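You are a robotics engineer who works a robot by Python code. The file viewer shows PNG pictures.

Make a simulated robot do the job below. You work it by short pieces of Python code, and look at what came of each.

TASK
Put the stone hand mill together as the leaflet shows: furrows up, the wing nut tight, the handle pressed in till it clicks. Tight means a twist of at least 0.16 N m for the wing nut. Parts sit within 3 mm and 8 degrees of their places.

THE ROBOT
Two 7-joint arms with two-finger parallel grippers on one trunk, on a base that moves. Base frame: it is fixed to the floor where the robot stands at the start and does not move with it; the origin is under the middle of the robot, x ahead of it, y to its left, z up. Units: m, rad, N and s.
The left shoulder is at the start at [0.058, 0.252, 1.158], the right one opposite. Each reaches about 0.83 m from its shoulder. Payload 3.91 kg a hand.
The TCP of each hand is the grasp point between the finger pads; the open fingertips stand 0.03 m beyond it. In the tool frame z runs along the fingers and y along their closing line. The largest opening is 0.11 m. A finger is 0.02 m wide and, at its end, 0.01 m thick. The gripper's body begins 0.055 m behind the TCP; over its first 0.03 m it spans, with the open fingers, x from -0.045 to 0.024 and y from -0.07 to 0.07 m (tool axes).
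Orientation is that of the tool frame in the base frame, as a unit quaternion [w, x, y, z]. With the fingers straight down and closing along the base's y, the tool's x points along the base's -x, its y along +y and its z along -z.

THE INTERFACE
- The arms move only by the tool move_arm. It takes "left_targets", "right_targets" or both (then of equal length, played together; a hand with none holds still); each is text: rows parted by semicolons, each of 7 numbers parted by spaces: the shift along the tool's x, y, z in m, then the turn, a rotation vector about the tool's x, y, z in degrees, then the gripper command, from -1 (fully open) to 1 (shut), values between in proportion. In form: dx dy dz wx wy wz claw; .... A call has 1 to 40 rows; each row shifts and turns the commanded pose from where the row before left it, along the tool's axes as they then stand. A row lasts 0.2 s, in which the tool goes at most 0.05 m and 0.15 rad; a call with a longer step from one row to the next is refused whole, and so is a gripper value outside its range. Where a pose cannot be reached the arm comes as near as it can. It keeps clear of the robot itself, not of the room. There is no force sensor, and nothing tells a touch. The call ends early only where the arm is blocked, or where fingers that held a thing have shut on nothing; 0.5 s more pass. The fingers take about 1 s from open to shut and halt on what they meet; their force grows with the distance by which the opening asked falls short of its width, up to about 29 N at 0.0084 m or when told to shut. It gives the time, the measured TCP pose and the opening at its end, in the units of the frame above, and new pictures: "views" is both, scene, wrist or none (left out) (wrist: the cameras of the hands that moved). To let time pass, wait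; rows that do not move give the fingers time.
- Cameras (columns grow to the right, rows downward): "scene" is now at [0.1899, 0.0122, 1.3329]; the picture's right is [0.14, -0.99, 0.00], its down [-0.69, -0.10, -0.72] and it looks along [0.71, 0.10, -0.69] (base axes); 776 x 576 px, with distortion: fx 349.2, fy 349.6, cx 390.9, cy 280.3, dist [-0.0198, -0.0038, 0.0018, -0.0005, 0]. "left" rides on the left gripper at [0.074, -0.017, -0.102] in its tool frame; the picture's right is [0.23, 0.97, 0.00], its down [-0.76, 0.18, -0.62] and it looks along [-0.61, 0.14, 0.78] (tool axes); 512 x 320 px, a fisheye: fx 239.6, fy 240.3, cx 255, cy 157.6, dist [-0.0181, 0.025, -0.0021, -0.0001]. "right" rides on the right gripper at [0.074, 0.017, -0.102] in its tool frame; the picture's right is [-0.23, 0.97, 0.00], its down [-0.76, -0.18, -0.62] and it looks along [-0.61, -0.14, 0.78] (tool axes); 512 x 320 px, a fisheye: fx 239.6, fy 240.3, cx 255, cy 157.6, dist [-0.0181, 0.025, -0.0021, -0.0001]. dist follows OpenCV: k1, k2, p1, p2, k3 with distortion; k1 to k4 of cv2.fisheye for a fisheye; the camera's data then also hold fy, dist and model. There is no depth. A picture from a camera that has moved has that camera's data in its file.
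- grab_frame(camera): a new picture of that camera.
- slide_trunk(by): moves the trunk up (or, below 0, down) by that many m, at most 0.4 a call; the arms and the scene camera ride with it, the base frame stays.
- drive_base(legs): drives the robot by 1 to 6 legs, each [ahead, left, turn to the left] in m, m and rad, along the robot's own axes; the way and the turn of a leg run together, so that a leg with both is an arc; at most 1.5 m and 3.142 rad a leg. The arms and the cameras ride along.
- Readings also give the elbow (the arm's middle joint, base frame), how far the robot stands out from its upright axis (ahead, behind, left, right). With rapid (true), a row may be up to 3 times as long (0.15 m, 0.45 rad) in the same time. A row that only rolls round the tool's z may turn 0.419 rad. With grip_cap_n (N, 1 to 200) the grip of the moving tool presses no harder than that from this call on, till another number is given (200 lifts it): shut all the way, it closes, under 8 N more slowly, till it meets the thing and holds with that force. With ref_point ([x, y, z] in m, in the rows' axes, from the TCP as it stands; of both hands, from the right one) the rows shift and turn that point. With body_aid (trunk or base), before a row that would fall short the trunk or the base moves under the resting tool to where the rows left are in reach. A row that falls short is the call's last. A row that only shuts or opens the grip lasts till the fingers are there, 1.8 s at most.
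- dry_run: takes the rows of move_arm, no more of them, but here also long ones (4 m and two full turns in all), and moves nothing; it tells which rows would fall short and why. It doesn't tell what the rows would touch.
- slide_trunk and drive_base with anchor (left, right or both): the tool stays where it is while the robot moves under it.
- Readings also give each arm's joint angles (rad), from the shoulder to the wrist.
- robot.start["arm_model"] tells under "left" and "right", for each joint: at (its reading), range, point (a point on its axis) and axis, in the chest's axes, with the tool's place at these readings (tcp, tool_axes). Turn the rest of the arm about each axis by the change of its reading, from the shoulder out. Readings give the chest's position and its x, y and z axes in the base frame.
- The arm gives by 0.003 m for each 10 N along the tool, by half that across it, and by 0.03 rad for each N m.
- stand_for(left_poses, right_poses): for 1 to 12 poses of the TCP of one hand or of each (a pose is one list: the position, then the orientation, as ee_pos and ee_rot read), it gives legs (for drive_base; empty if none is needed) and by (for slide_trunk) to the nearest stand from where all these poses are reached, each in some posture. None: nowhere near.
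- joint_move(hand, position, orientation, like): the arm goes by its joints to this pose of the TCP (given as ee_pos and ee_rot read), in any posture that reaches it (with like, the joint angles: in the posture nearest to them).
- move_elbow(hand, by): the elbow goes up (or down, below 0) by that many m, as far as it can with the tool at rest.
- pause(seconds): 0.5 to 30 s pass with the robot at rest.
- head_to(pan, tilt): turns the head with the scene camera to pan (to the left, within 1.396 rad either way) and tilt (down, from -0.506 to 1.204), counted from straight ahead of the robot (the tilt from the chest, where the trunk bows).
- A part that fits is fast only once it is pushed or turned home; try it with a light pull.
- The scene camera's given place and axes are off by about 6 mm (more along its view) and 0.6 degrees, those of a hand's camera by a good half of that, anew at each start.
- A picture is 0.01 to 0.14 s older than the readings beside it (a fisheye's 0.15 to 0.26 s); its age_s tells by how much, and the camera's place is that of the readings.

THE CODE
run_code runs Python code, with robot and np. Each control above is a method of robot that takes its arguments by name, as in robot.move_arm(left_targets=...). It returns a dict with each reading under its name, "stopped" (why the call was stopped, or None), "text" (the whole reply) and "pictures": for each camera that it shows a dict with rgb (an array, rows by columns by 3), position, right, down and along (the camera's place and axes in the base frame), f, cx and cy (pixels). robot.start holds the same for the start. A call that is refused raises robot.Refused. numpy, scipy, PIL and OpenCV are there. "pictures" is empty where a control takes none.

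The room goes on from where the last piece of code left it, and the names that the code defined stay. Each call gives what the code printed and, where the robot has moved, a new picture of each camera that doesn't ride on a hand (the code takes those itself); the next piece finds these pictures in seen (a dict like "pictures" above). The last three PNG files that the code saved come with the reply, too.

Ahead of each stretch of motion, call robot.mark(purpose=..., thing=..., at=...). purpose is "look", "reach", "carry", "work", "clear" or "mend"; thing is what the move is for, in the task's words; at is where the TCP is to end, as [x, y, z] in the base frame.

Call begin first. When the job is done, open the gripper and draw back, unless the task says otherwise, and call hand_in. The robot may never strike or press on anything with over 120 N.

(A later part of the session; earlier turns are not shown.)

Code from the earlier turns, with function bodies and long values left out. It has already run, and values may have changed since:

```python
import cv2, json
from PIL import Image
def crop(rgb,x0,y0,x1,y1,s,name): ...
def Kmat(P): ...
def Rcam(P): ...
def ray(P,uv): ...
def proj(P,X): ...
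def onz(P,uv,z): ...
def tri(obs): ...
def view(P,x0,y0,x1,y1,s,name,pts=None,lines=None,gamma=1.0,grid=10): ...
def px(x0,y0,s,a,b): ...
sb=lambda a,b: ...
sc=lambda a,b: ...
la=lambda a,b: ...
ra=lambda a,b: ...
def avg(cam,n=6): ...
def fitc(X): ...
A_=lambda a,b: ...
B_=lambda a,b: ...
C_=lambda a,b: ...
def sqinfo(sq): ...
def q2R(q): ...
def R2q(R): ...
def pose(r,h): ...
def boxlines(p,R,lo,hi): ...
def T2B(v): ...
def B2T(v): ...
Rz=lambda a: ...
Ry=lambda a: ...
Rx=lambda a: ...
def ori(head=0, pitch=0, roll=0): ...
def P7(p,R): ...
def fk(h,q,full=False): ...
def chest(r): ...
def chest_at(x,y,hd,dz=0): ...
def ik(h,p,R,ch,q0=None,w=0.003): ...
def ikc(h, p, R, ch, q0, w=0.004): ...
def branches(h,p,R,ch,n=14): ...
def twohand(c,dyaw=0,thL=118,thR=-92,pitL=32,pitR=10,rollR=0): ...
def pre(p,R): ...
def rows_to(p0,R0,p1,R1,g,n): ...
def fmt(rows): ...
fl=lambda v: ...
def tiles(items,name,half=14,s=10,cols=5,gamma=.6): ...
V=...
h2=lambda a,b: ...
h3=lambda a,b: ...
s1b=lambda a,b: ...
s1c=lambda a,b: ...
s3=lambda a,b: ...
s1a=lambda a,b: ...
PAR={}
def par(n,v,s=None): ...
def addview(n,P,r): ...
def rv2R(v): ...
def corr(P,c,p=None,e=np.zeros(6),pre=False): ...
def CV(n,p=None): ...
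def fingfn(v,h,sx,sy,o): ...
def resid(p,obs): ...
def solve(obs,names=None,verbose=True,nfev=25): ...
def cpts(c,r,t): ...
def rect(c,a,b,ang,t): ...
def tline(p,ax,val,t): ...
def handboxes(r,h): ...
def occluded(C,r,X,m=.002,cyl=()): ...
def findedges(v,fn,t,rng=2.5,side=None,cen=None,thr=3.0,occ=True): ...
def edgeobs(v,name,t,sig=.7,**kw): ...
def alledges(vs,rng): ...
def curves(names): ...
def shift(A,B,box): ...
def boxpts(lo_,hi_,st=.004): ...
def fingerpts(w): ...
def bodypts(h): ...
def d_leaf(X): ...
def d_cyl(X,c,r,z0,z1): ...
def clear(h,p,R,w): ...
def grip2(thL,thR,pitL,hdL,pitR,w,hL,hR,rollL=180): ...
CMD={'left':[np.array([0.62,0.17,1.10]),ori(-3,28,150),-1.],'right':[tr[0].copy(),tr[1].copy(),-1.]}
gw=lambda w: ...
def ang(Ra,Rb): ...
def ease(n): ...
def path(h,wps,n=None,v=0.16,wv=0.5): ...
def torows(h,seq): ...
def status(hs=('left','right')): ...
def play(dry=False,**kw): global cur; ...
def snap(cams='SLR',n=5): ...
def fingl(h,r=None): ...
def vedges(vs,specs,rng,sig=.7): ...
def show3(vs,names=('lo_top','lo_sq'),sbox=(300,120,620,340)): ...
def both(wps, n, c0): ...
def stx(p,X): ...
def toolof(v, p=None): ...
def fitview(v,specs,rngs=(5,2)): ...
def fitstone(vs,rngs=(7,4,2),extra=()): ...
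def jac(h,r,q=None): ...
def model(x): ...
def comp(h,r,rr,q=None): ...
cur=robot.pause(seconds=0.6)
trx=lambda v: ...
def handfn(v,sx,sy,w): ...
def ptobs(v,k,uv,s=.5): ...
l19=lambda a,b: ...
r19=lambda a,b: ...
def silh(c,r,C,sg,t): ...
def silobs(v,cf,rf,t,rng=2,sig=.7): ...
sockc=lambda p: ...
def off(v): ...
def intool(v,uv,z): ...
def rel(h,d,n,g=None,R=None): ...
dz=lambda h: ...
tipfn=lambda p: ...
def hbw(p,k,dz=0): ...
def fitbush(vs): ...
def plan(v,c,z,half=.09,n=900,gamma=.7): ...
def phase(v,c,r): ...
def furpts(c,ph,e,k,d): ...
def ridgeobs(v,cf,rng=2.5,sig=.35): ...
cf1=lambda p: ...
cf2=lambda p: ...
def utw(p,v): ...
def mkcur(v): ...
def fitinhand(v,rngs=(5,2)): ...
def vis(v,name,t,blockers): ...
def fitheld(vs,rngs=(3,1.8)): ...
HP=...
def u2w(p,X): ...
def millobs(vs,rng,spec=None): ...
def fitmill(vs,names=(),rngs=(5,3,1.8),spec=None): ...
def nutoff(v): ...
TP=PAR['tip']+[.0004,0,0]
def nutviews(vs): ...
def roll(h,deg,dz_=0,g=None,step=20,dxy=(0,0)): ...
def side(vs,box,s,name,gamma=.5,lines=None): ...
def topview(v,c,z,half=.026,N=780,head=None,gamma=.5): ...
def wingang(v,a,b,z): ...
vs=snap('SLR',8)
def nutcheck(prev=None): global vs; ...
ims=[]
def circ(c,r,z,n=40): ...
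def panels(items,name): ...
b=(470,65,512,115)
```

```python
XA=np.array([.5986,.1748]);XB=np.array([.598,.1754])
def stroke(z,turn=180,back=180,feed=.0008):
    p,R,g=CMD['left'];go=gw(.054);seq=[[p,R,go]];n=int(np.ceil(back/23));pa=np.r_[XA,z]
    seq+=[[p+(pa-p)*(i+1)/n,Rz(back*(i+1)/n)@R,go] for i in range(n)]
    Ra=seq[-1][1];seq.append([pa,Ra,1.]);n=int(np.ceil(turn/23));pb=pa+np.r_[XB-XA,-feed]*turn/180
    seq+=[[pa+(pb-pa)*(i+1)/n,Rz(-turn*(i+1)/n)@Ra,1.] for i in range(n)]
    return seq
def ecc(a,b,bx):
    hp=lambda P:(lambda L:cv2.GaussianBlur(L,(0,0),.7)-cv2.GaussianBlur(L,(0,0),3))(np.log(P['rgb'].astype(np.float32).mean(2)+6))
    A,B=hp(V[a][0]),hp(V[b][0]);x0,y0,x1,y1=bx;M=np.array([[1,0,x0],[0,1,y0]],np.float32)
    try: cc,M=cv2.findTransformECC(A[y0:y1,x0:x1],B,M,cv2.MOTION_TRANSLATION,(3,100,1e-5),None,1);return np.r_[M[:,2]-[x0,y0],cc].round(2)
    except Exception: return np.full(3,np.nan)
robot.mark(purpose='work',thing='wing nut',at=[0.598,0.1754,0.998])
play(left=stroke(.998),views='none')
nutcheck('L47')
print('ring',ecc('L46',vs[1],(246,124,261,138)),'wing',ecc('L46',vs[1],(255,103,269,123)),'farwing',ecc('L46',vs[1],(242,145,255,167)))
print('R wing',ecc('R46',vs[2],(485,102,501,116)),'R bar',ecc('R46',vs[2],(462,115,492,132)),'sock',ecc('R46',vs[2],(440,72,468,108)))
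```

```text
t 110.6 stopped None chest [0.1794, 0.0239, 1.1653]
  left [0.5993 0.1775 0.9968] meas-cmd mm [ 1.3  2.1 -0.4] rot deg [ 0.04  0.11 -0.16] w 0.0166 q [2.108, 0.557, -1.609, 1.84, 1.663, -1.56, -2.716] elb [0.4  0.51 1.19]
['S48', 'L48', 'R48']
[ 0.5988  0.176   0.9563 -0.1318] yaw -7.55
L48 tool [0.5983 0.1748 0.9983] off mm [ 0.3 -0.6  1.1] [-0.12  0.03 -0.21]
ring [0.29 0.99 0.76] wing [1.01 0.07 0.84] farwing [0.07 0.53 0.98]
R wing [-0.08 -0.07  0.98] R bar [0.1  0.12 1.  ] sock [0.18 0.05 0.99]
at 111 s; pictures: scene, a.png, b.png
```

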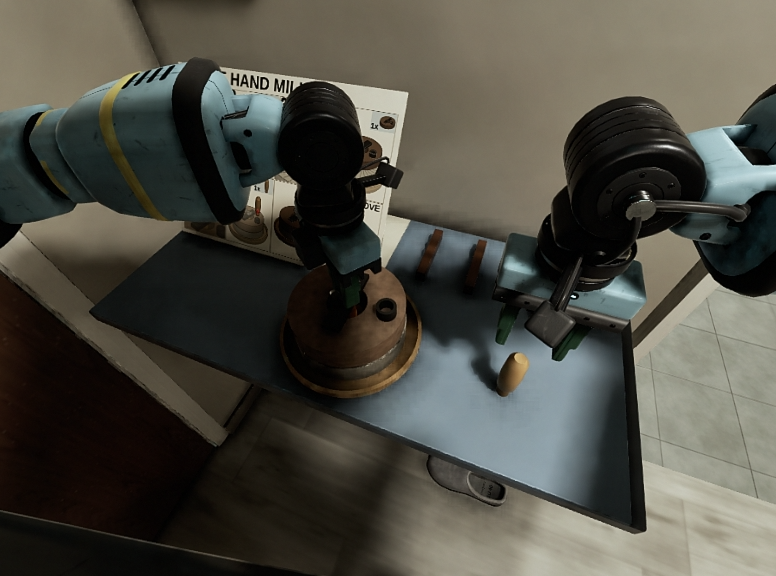

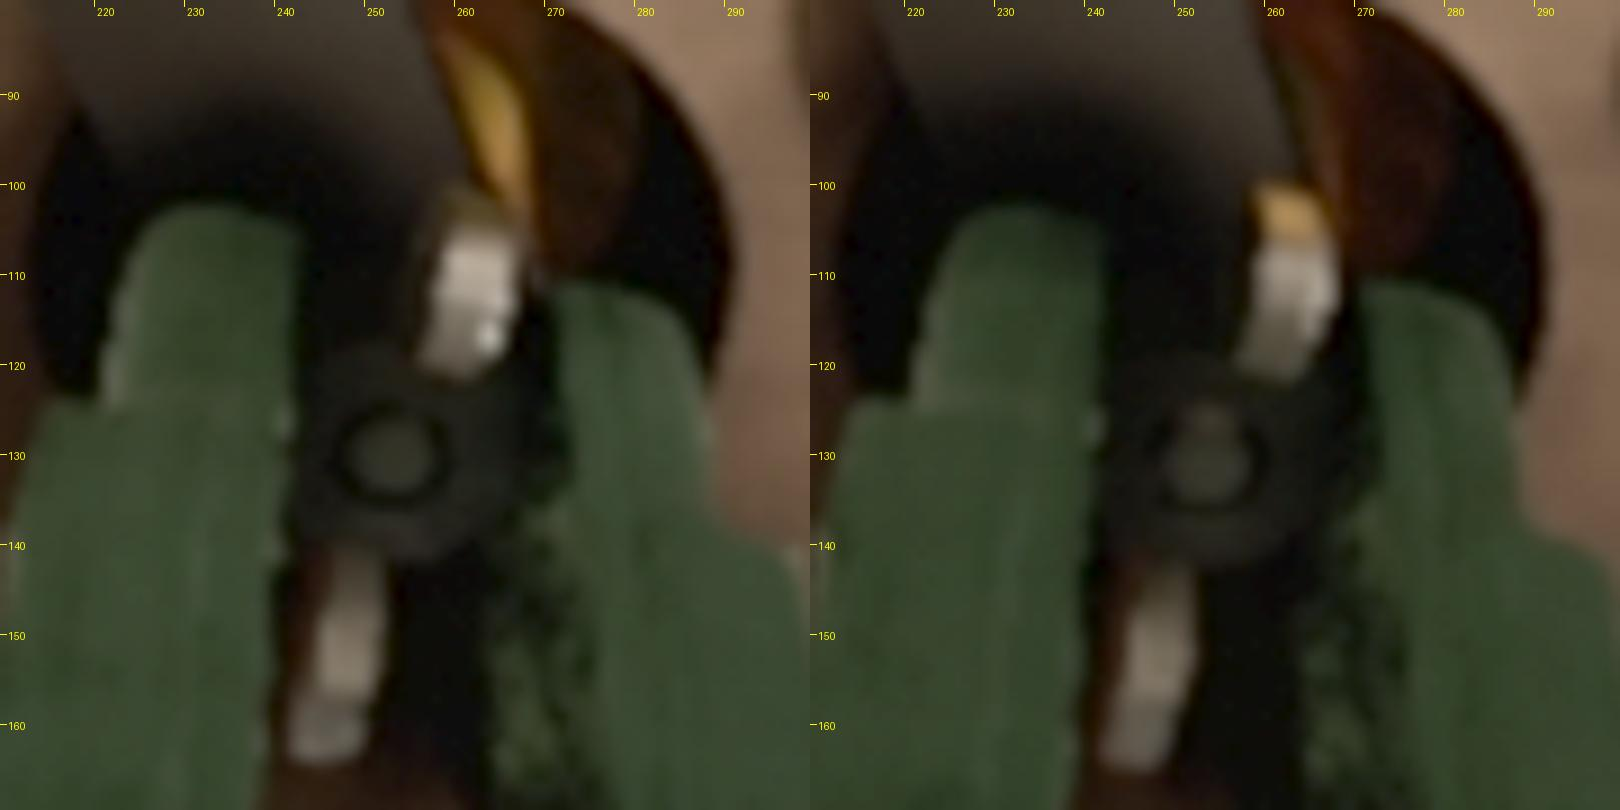

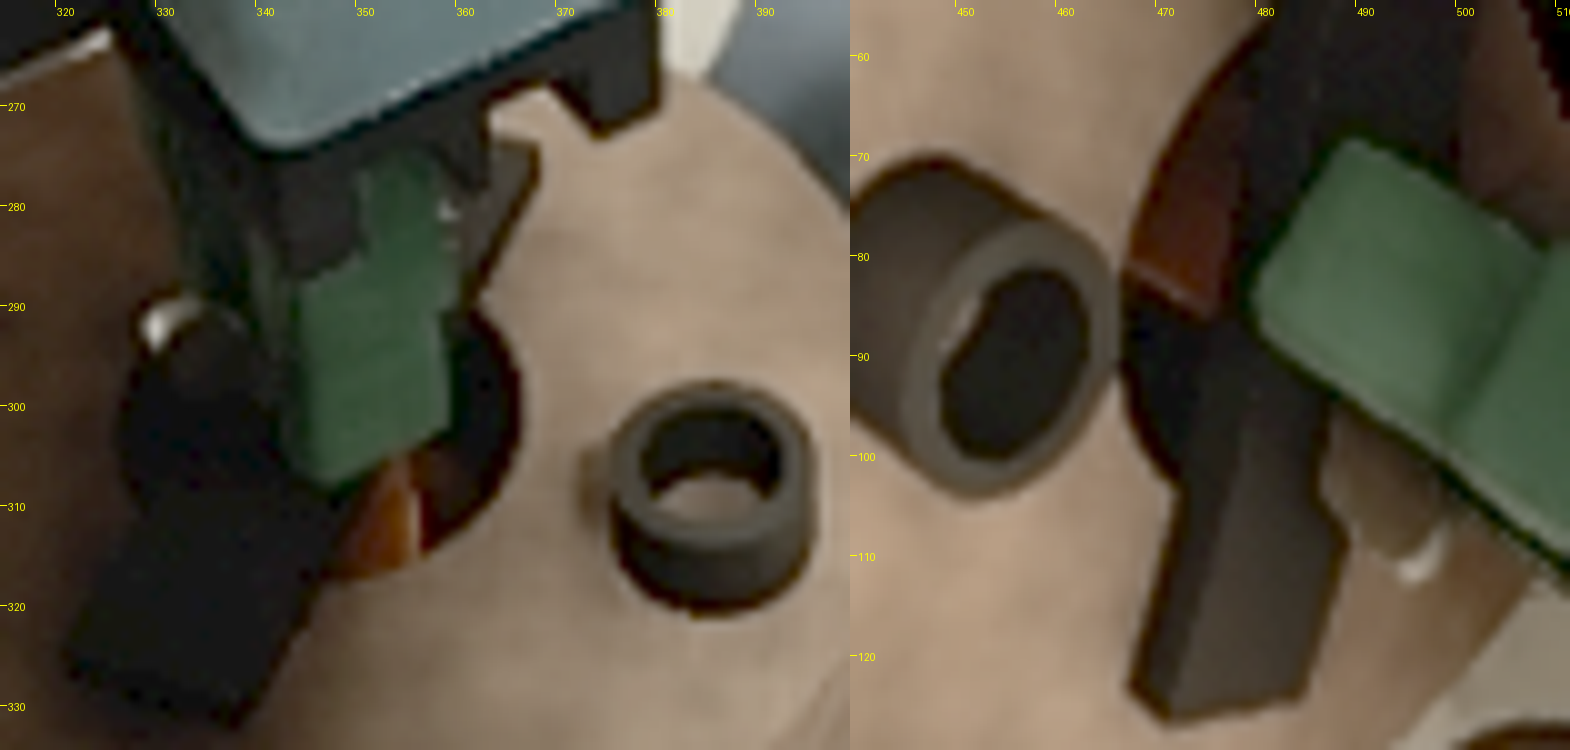

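```python
def quick(ref='L48'):
    global vs
    vs=snap('SLR',8);fitmill(vs,['u2']);off(vs[1])
    rg=ecc(ref,vs[1],(247,127,261,139));fw=ecc(ref,vs[1],(242,145,255,168));nw=ecc(ref,vs[1],(255,103,269,123))
    rw=ecc('R46',vs[2],(485,102,501,116))-ecc('R46',vs[2],(462,115,492,132))
    print('yaw',np.degrees(PAR['u2'][3]).round(2),'ring',rg,'far',fw,'near',nw,'R wing',rw)
    return abs(fw[0])<2 and fw[2]>.8 and abs(cur['left_gripper_width']-.017)<.0015 and abs(np.degrees(PAR['u2'][3])+7.6)<2
for z in(.9975,.997,.9964):
    robot.mark(purpose='work',thing='wing nut',at=[0.598,0.1754,z])
    ok=play(left=stroke(z,feed=.0006),views='none',grip_cap_n=16)
    if not(quick() and ok): print('check');break
def nutpics(prev):
    side([prev,vs[1]],(210,80,300,170),9,'a.png',gamma=.5)
    panels([(vs[0],(315,260,400,335),10,dict(gamma=.5)),(vs[2],(440,55,512,130),10,dict(gamma=.5))],'b.png')
nutpics('L48')
```

```text
t 117.1 stopped None chest [0.1784, 0.0247, 1.1678]
  left [0.5983 0.1758 0.998 ] meas-cmd mm [0.3 0.4 1.1] rot deg [-0.09 -0.21 -0.16] w 0.0169 q [2.103, 0.557, -1.613, 1.843, 1.656, -1.555, -2.712] elb [0.39 0.51 1.19]
['S49', 'L49', 'R49']
L49 tool [0.5985 0.1743 0.9977] off mm [ 0.5 -1.1  0.8] [-0.12 -0.25  0.  ]
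yaw -8.35 ring [-0.28  0.72  0.87] far [0.34 0.56 0.94] near [-0.6   0.74  0.9 ] R wing [-0.63 -1.03 -0.11]
t 124.1 stopped None chest [0.1797, 0.0235, 1.1649]
  left [0.5982 0.1761 0.9954] meas-cmd mm [ 0.2  0.7 -1. ] rot deg [ 0.02 -0.26  0.1 ] w 0.0169 q [2.117, 0.559, -1.623, 1.85, 1.662, -1.552, -2.704] elb [0.4  0.51 1.19]
['S50', 'L50', 'R50']
L50 tool [0.5985 0.1749 0.9959] off mm [ 0.5 -0.5 -0.5] [-0.   -0.13  0.22]
yaw -7.6 ring [0.17 2.29 0.86] far [-0.15  0.51  0.97] near [-0.39  0.48  0.88] R wing [-0.93 -1.78 -0.16]
t 130.6 stopped None chest [0.1799, 0.0245, 1.1661]
  left [0.5988 0.1763 0.9983] meas-cmd mm [0.8 0.9 2.5] rot deg [-0.02 -0.36 -0.16] w 0.0169 q [2.107, 0.557, -1.607, 1.847, 1.656, -1.562, -2.709] elb [0.4  0.51 1.19]
['S51', 'L51', 'R51']
L51 tool [0.5981 0.1748 0.9987] off mm [ 0.1 -0.6  2.9] [-0.08 -0.29 -0.19]
yaw -7.09 ring [-0.36  0.74  0.75] far [-0.14 -1.57  0.96] near [-0.94 -1.35  0.89] R wing [-0.97 -0.93 -0.14]
at 131 s; pictures: scene, a.png, b.png
```

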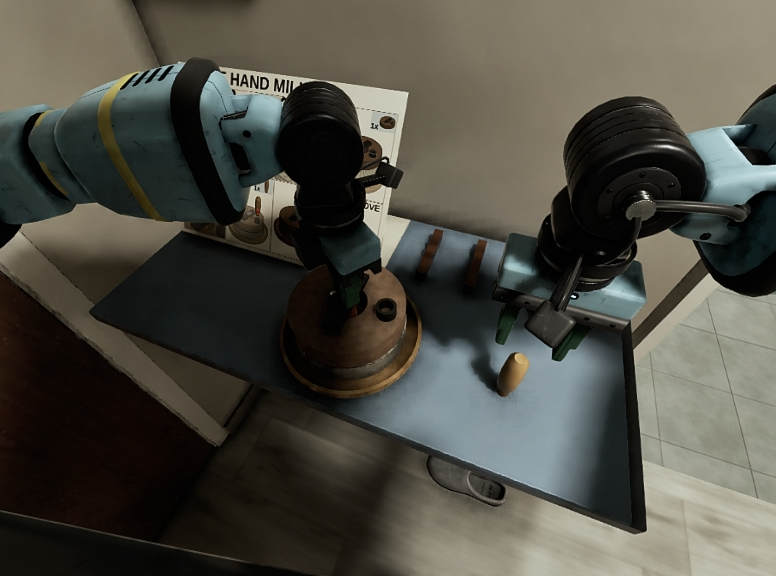

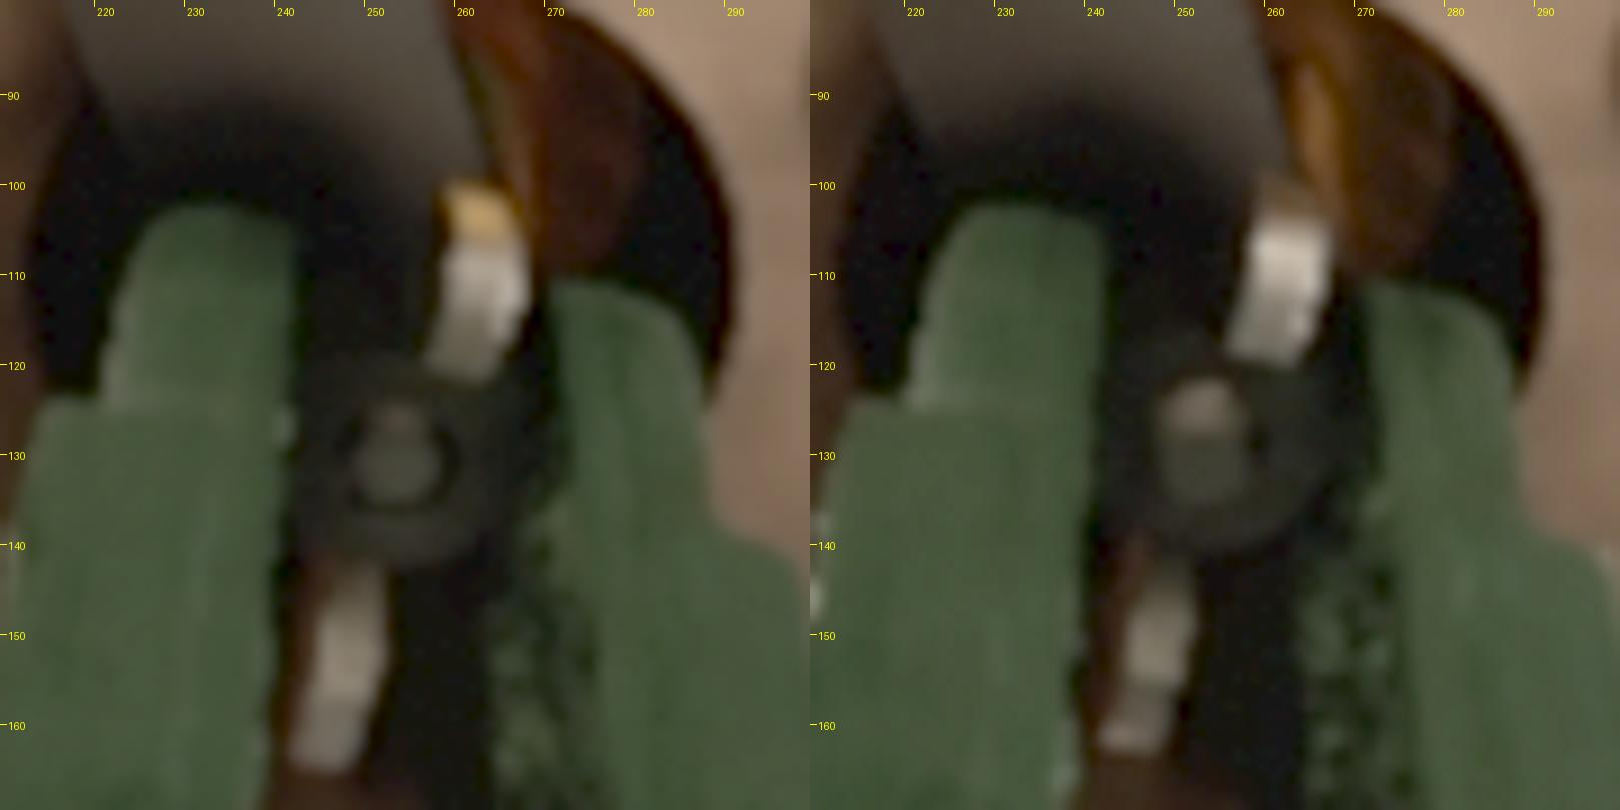

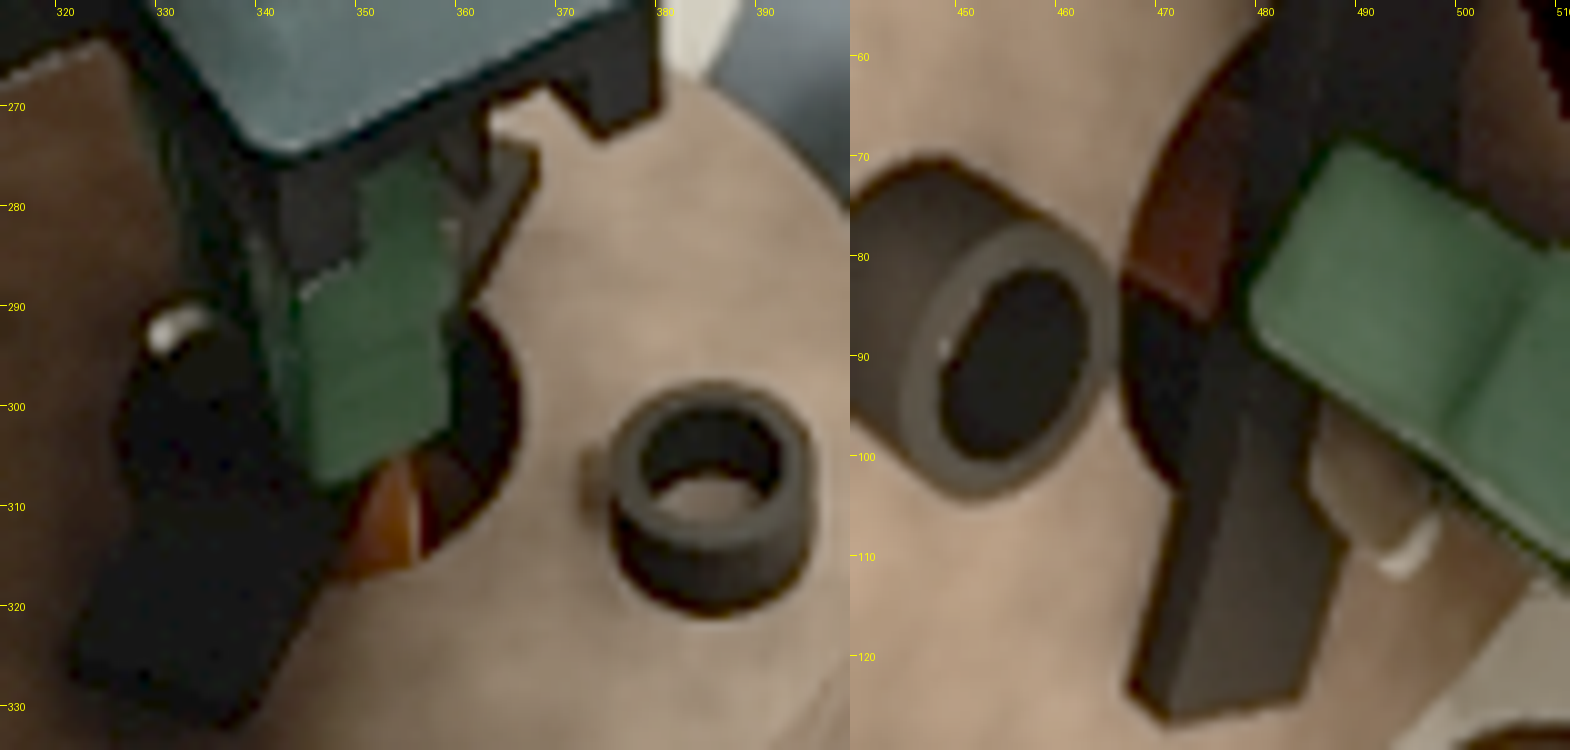

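```python
V[vs[1]][0]['rgb']=avg('left',30)['rgb']
def hubs(names):
    ims=[]
    for v in names:
        rgb=V[v][0]['rgb'].astype(np.float32);c=(253,129);s=10;W=380;M=np.array([[s,0,W/2-c[0]*s],[0,s,W/2-c[1]*s]])
        t=cv2.warpAffine(rgb**.5,M,(W,W),flags=cv2.INTER_CUBIC);hi=np.percentile(t[110:270,110:270],90);lo=np.percentile(t,2)
        t=np.clip((t-lo)/(hi-lo)*200,0,255).astype(np.uint8).copy()
        for y in range(112,148,2): cv2.line(t,(0,int(W/2+(y-129)*s)),(14 if y%10==0 else 6,int(W/2+(y-129)*s)),(255,0,0))
        ims.append(t);print(v,np.round(rgb[112:146,252:255].mean((1,2)),0).astype(int))
    Image.fromarray(np.hstack(ims)).save('c.png')
hubs(['L46','L48','L49','L50','L51'])
```

```text
L46 [ 2  2  2  2  2  3  4  6  6  6  7  6  4  3  5  9 10 11 11 11 12 11  6  2
  4 10 12 11 11 10  6  4  4  5]
L48 [ 1  2  2  2  2  2  2  4  5  6  5  5  8 13 16 15 14 14 16 18 18 17 16 11
  6  8 10 10  9  8  7  5  4  5]
L49 [ 1  1  1  1  1  1  2  3  3  4  4  4  6 17 25 24 18 13 12 13 12 12 12 10
 10 10 10  9  9  9  9  7  6  6]
L50 [ 2  2  3  2  2  2  2  3  4  5  5  4  6 15 22 23 21 17 14 14 13 14 14 13
 12  9  7  6  6  7  7  6  5  5]
L51 [ 1  1  1  1  2  4  4  5  4  5 17 32 38 39 35 27 17 13 14 14 14 14 14 11
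  8  6  6  6  5  3  2  3  3  3]
at 131 s; pictures: c.png
```

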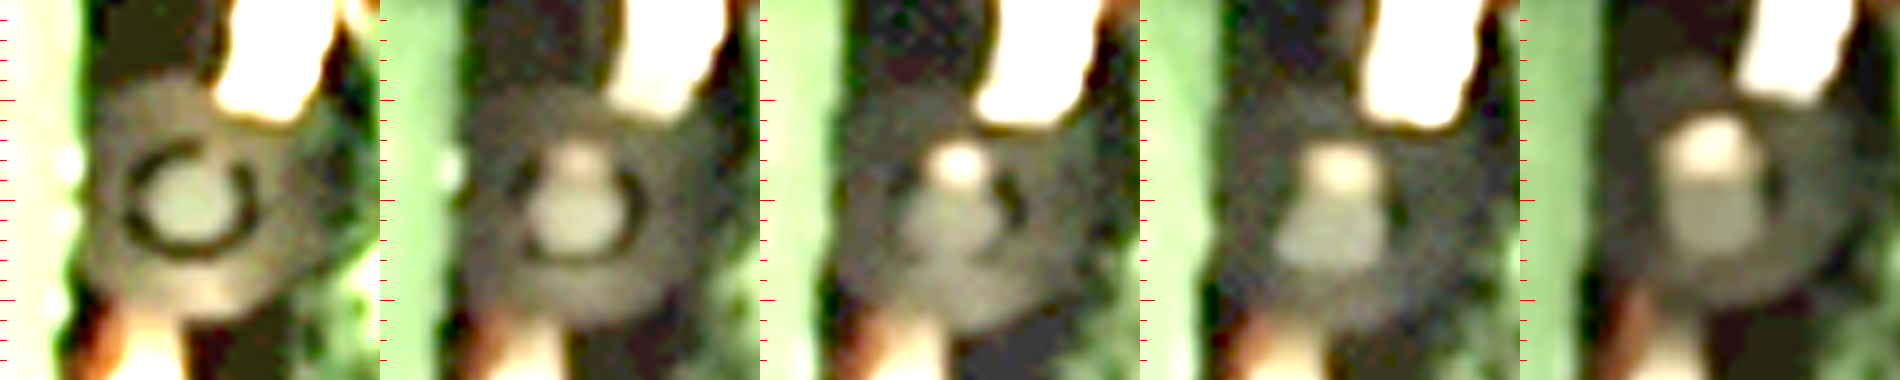

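```python
robot.mark(purpose='work',thing='wing nut',at=[0.598,0.1754,0.996])
ok=play(left=stroke(.996,feed=.0006),views='none') and quick()
def wingrel(v):
    # angle of the wings against the tool's x (deg, + = nut lags the clockwise turn), from the bright wing tops
    pass
if ok:
    ok=play(left=stroke(.9958,turn=90,feed=.0006),views='none');quick()
nutpics('L52')
```

```text
t 137.5 stopped None chest [0.1797, 0.0245, 1.1664]
  left [0.5981 0.1765 0.9967] meas-cmd mm [0.1 1.1 1.3] rot deg [ 0.21 -0.09  0.06] w 0.0169 q [2.1, 0.555, -1.606, 1.843, 1.653, -1.567, -2.705] elb [0.4  0.51 1.19]
['S52', 'L52', 'R52']
L52 tool [0.5984 0.1748 0.9958] off mm [ 0.4 -0.6  0.4] [ 0.16 -0.02  0.16]
yaw -7.59 ring [0.27 2.14 0.82] far [ 0.01 -0.35  0.98] near [-0.68 -0.58  0.9 ] R wing [-2.14 -2.59 -0.3 ]
t 143.4 stopped None chest [0.1795, 0.024, 1.1666]
  left [0.5983 0.1767 0.9965] meas-cmd mm [0.  1.6 1. ] rot deg [-0.04  0.11  1.65] w 0.0205 q [2.143, 0.553, -1.665, 1.84, 1.684, -1.52, -1.119] elb [0.4  0.51 1.2 ]
['S53', 'L53', 'R53']
L53 tool [0.5988 0.1758 0.9958] off mm [0.5 0.7 0.3] [-0.03  0.1   1.6 ]
yaw -2.88 ring [nan nan nan] far [nan nan nan] near [nan nan nan] R wing [nan nan nan]
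at 143 s; pictures: scene, a.png, b.png
```

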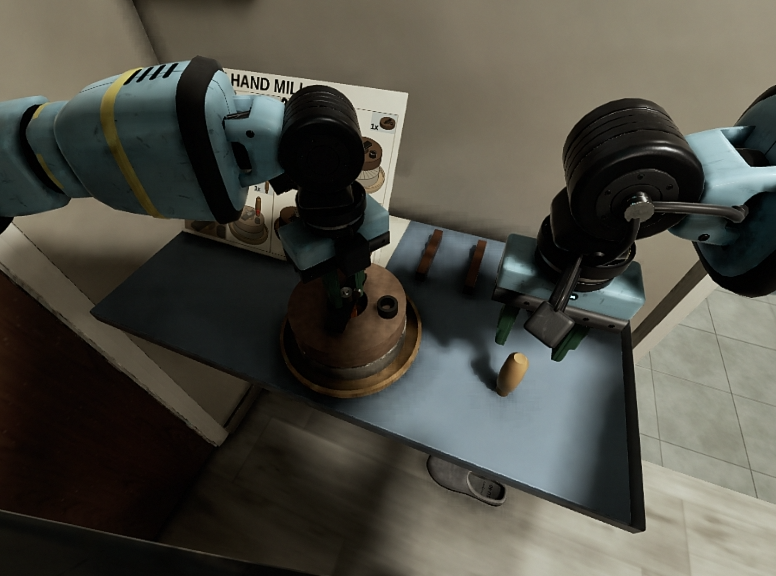

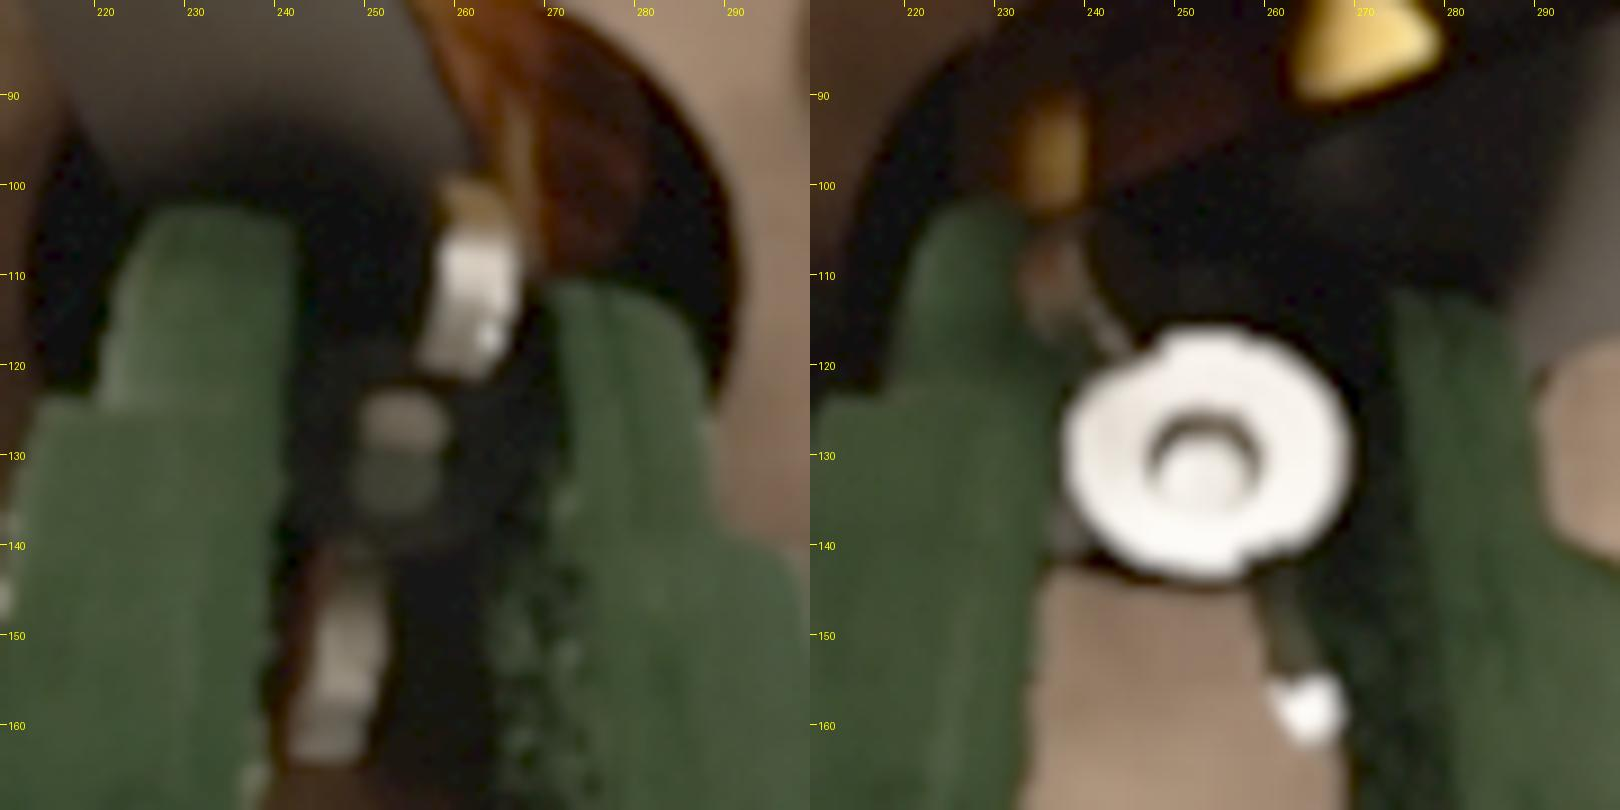

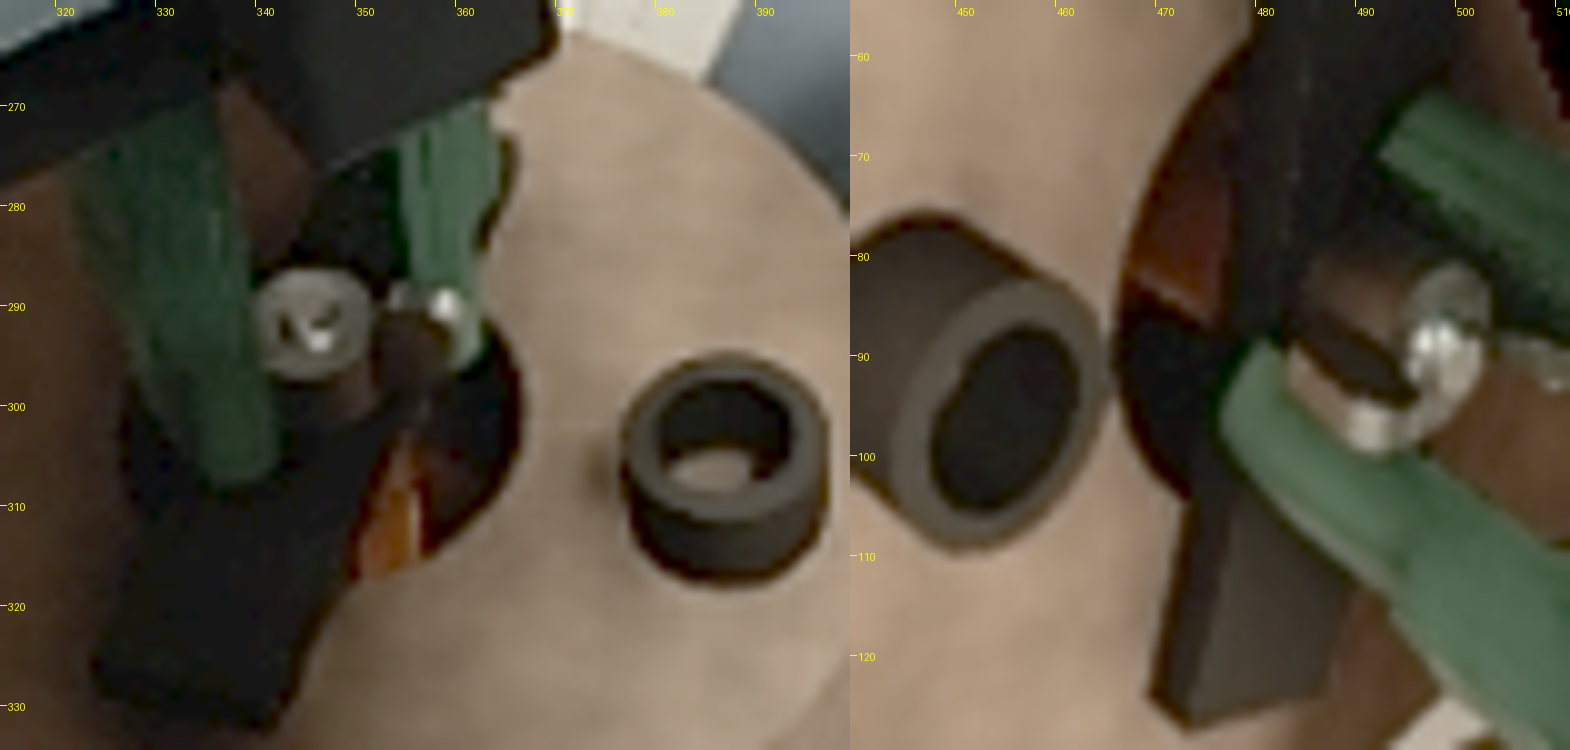

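```python
fitmill(vs,['u2']);print(PAR['u2'],np.degrees(PAR['u2'][3]))
print('hub top',tri([(CV('L53'),(253.6,130.2)),(CV('S53'),(345.3,291.9))]))
print('hub top before',tri([(CV('L44'),(251.6,130.4)),(CV('S44'),(345.2,289.3))]))
for k,bx in {'sock':(430,65,468,112),'barend':(462,115,492,132),'trayrim':(360,40,392,130),'trayfloor':(381,30,389,100),'lowerside':(392,30,404,95),'upperside':(410,40,425,100),'handle':(235,50,280,110)}.items(): print(k,ecc('R52','R53',bx))
panels([('R52',(350,0,512,160),6,dict(gamma=.7)),('R53',(350,0,512,160),6,dict(gamma=.7))],'a.png')
panels([('S52',(270,255,430,405),6,dict(gamma=.6)),('S53',(270,255,430,405),6,dict(gamma=.6))],'b.png')
c=PAR['u2']
panels([('R53',(470,65,512,115),16,dict(gamma=.45,lines=[circ(TP,.009,.9755),circ(TP,.009,.9635)])),('S53',(330,275,370,315),20,dict(gamma=.45,lines=[circ(TP,.009,.9755),circ(TP,.009,.9635)]))],'c.png')
```

```text
[ 0.5988  0.1759  0.956  -0.0502] -2.8755097759569166
hub top (array([0.5983, 0.1755, 0.9769]), [[-0.1, -0.1], [0.1, -0.0]])
hub top before (array([0.5982, 0.1752, 0.9813]), [[-0.3, 0.6], [-0.2, 0.3]])
sock [-0.43  5.42  0.94]
barend [2.03 0.05 0.84]
trayrim [0.14 0.1  0.99]
trayfloor [0.14 0.26 0.99]
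lowerside [0.14 0.33 0.98]
upperside [-0.16  0.52  0.83]
handle [0.18 0.28 0.99]
at 143 s; pictures: a.png, b.png, c.png
```

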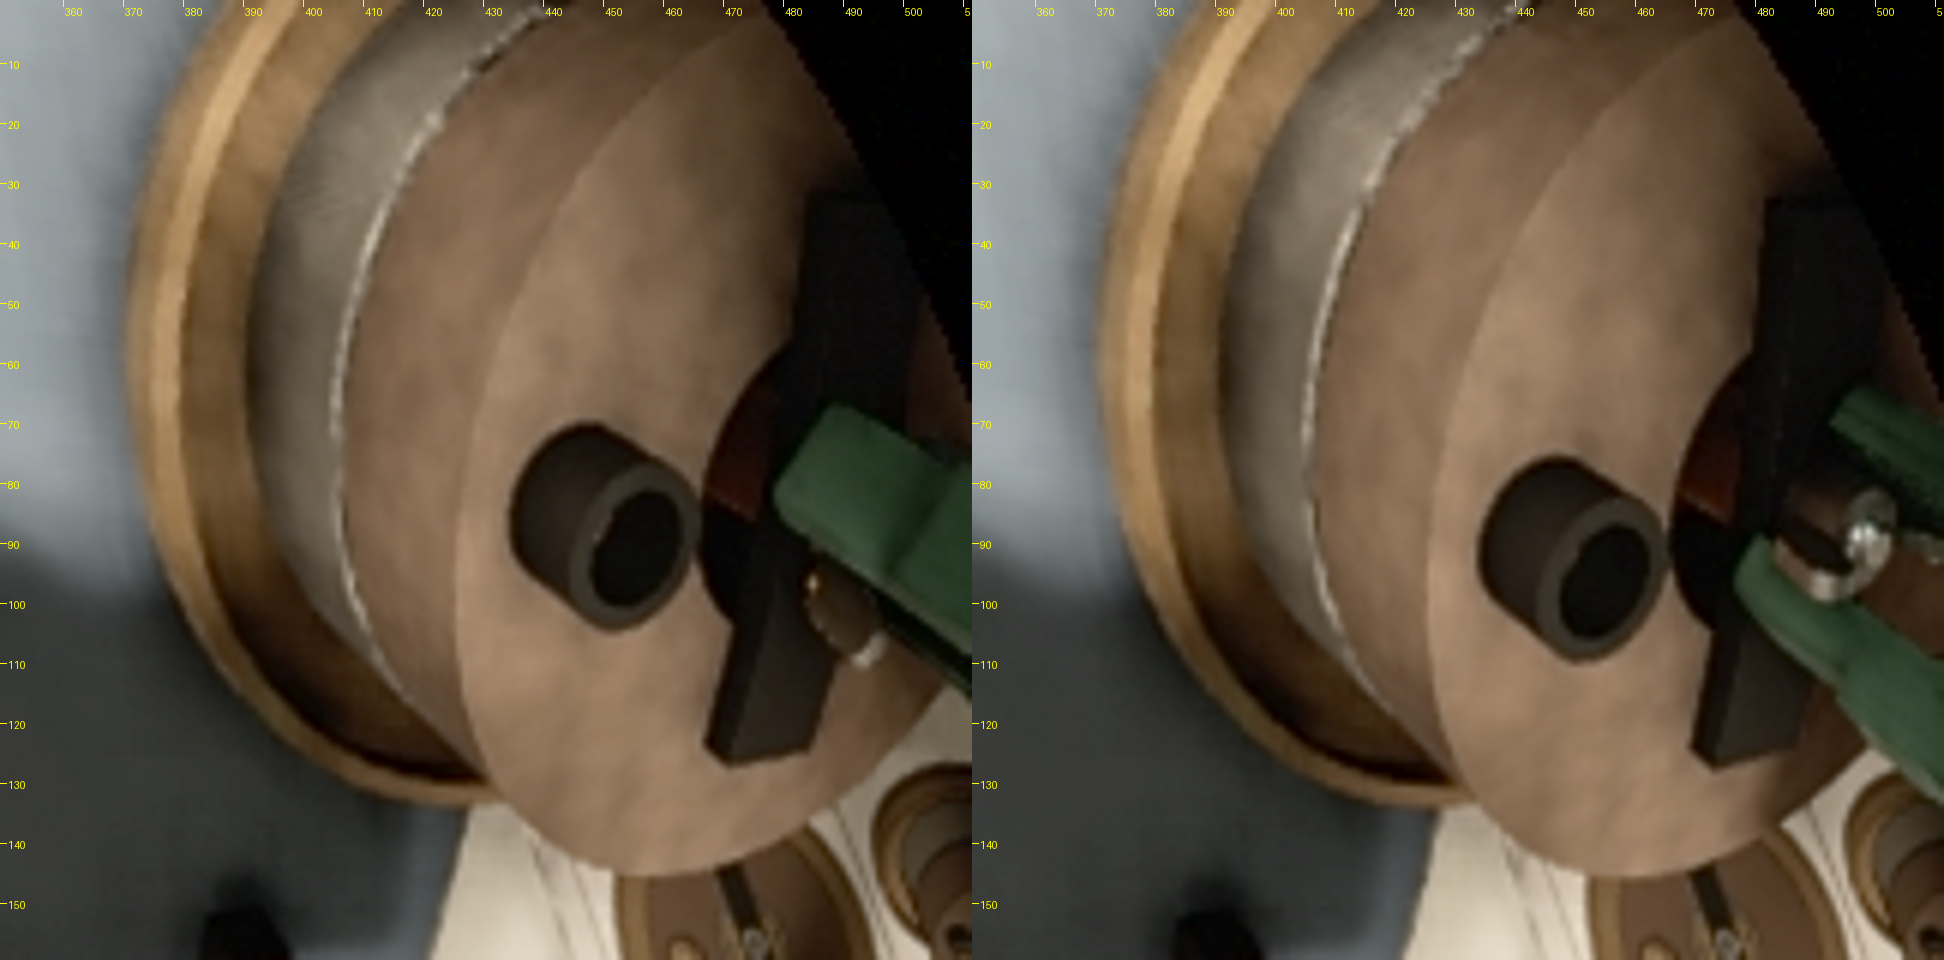

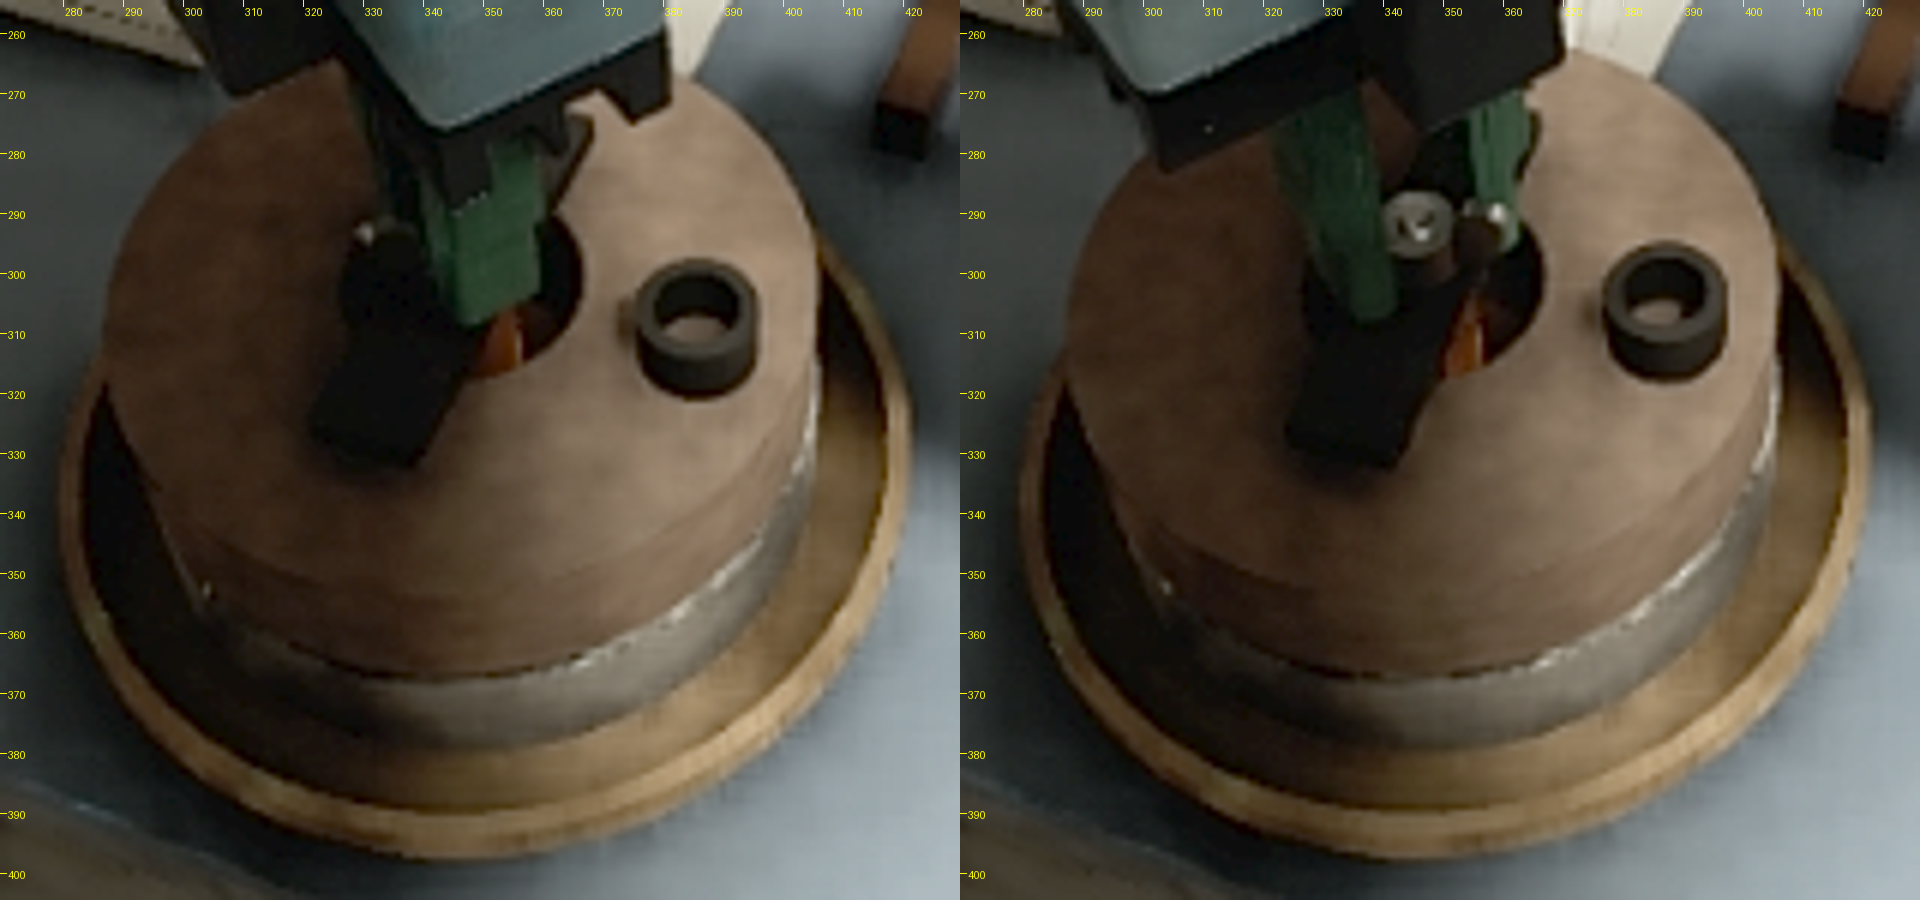

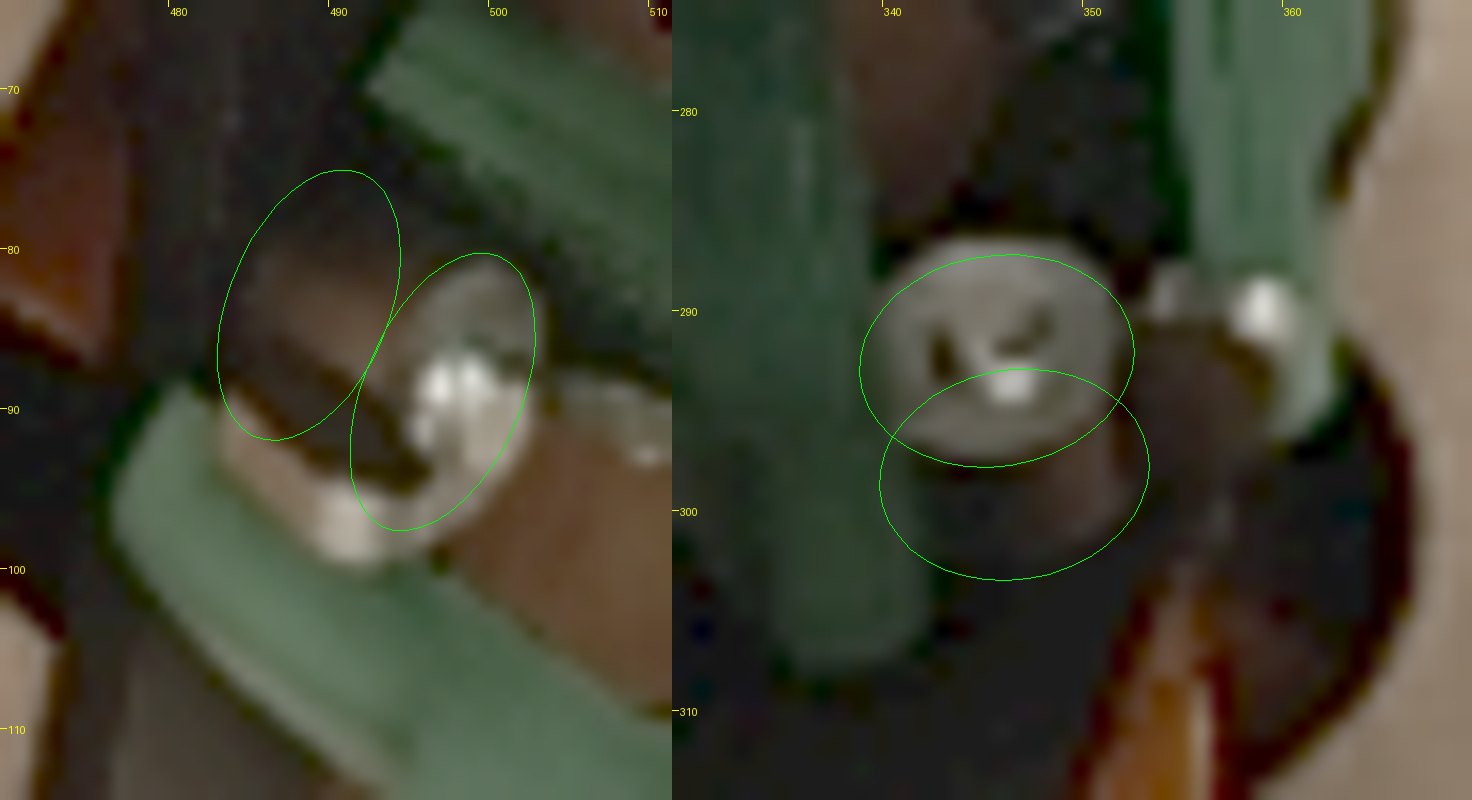

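```python
print(CMD['right'],HP)
off('R53')
ax=[np.array([[HP[0],HP[1],.874],HP])]
panels([('R53',(215,30,305,130),8,dict(gamma=.7,lines=ax)),('S53',(485,340,540,405),13,dict(gamma=.7,lines=ax))],'a.png')
panels([('L29',(400,60,512,160),8,dict(gamma=.7,lines=ax)),('R3',(100,70,190,170),8,dict(gamma=.7,lines=ax))],'b.png')
```

```text
[array([ 0.5588, -0.0498,  1.02  ]), array([[-0.99  ,  0.1414,  0.    ],
       [ 0.1414,  0.99  ,  0.    ],
       [ 0.    ,  0.    , -1.    ]]), np.float64(0.09090909090909083)] [ 0.5588 -0.0498  0.9608]
R53 tool [ 0.5594 -0.0499  1.0187] off mm [ 0.6 -0.1 -1.3] [-0.2  -0.19  0.25]
at 143 s; pictures: a.png, b.png
```

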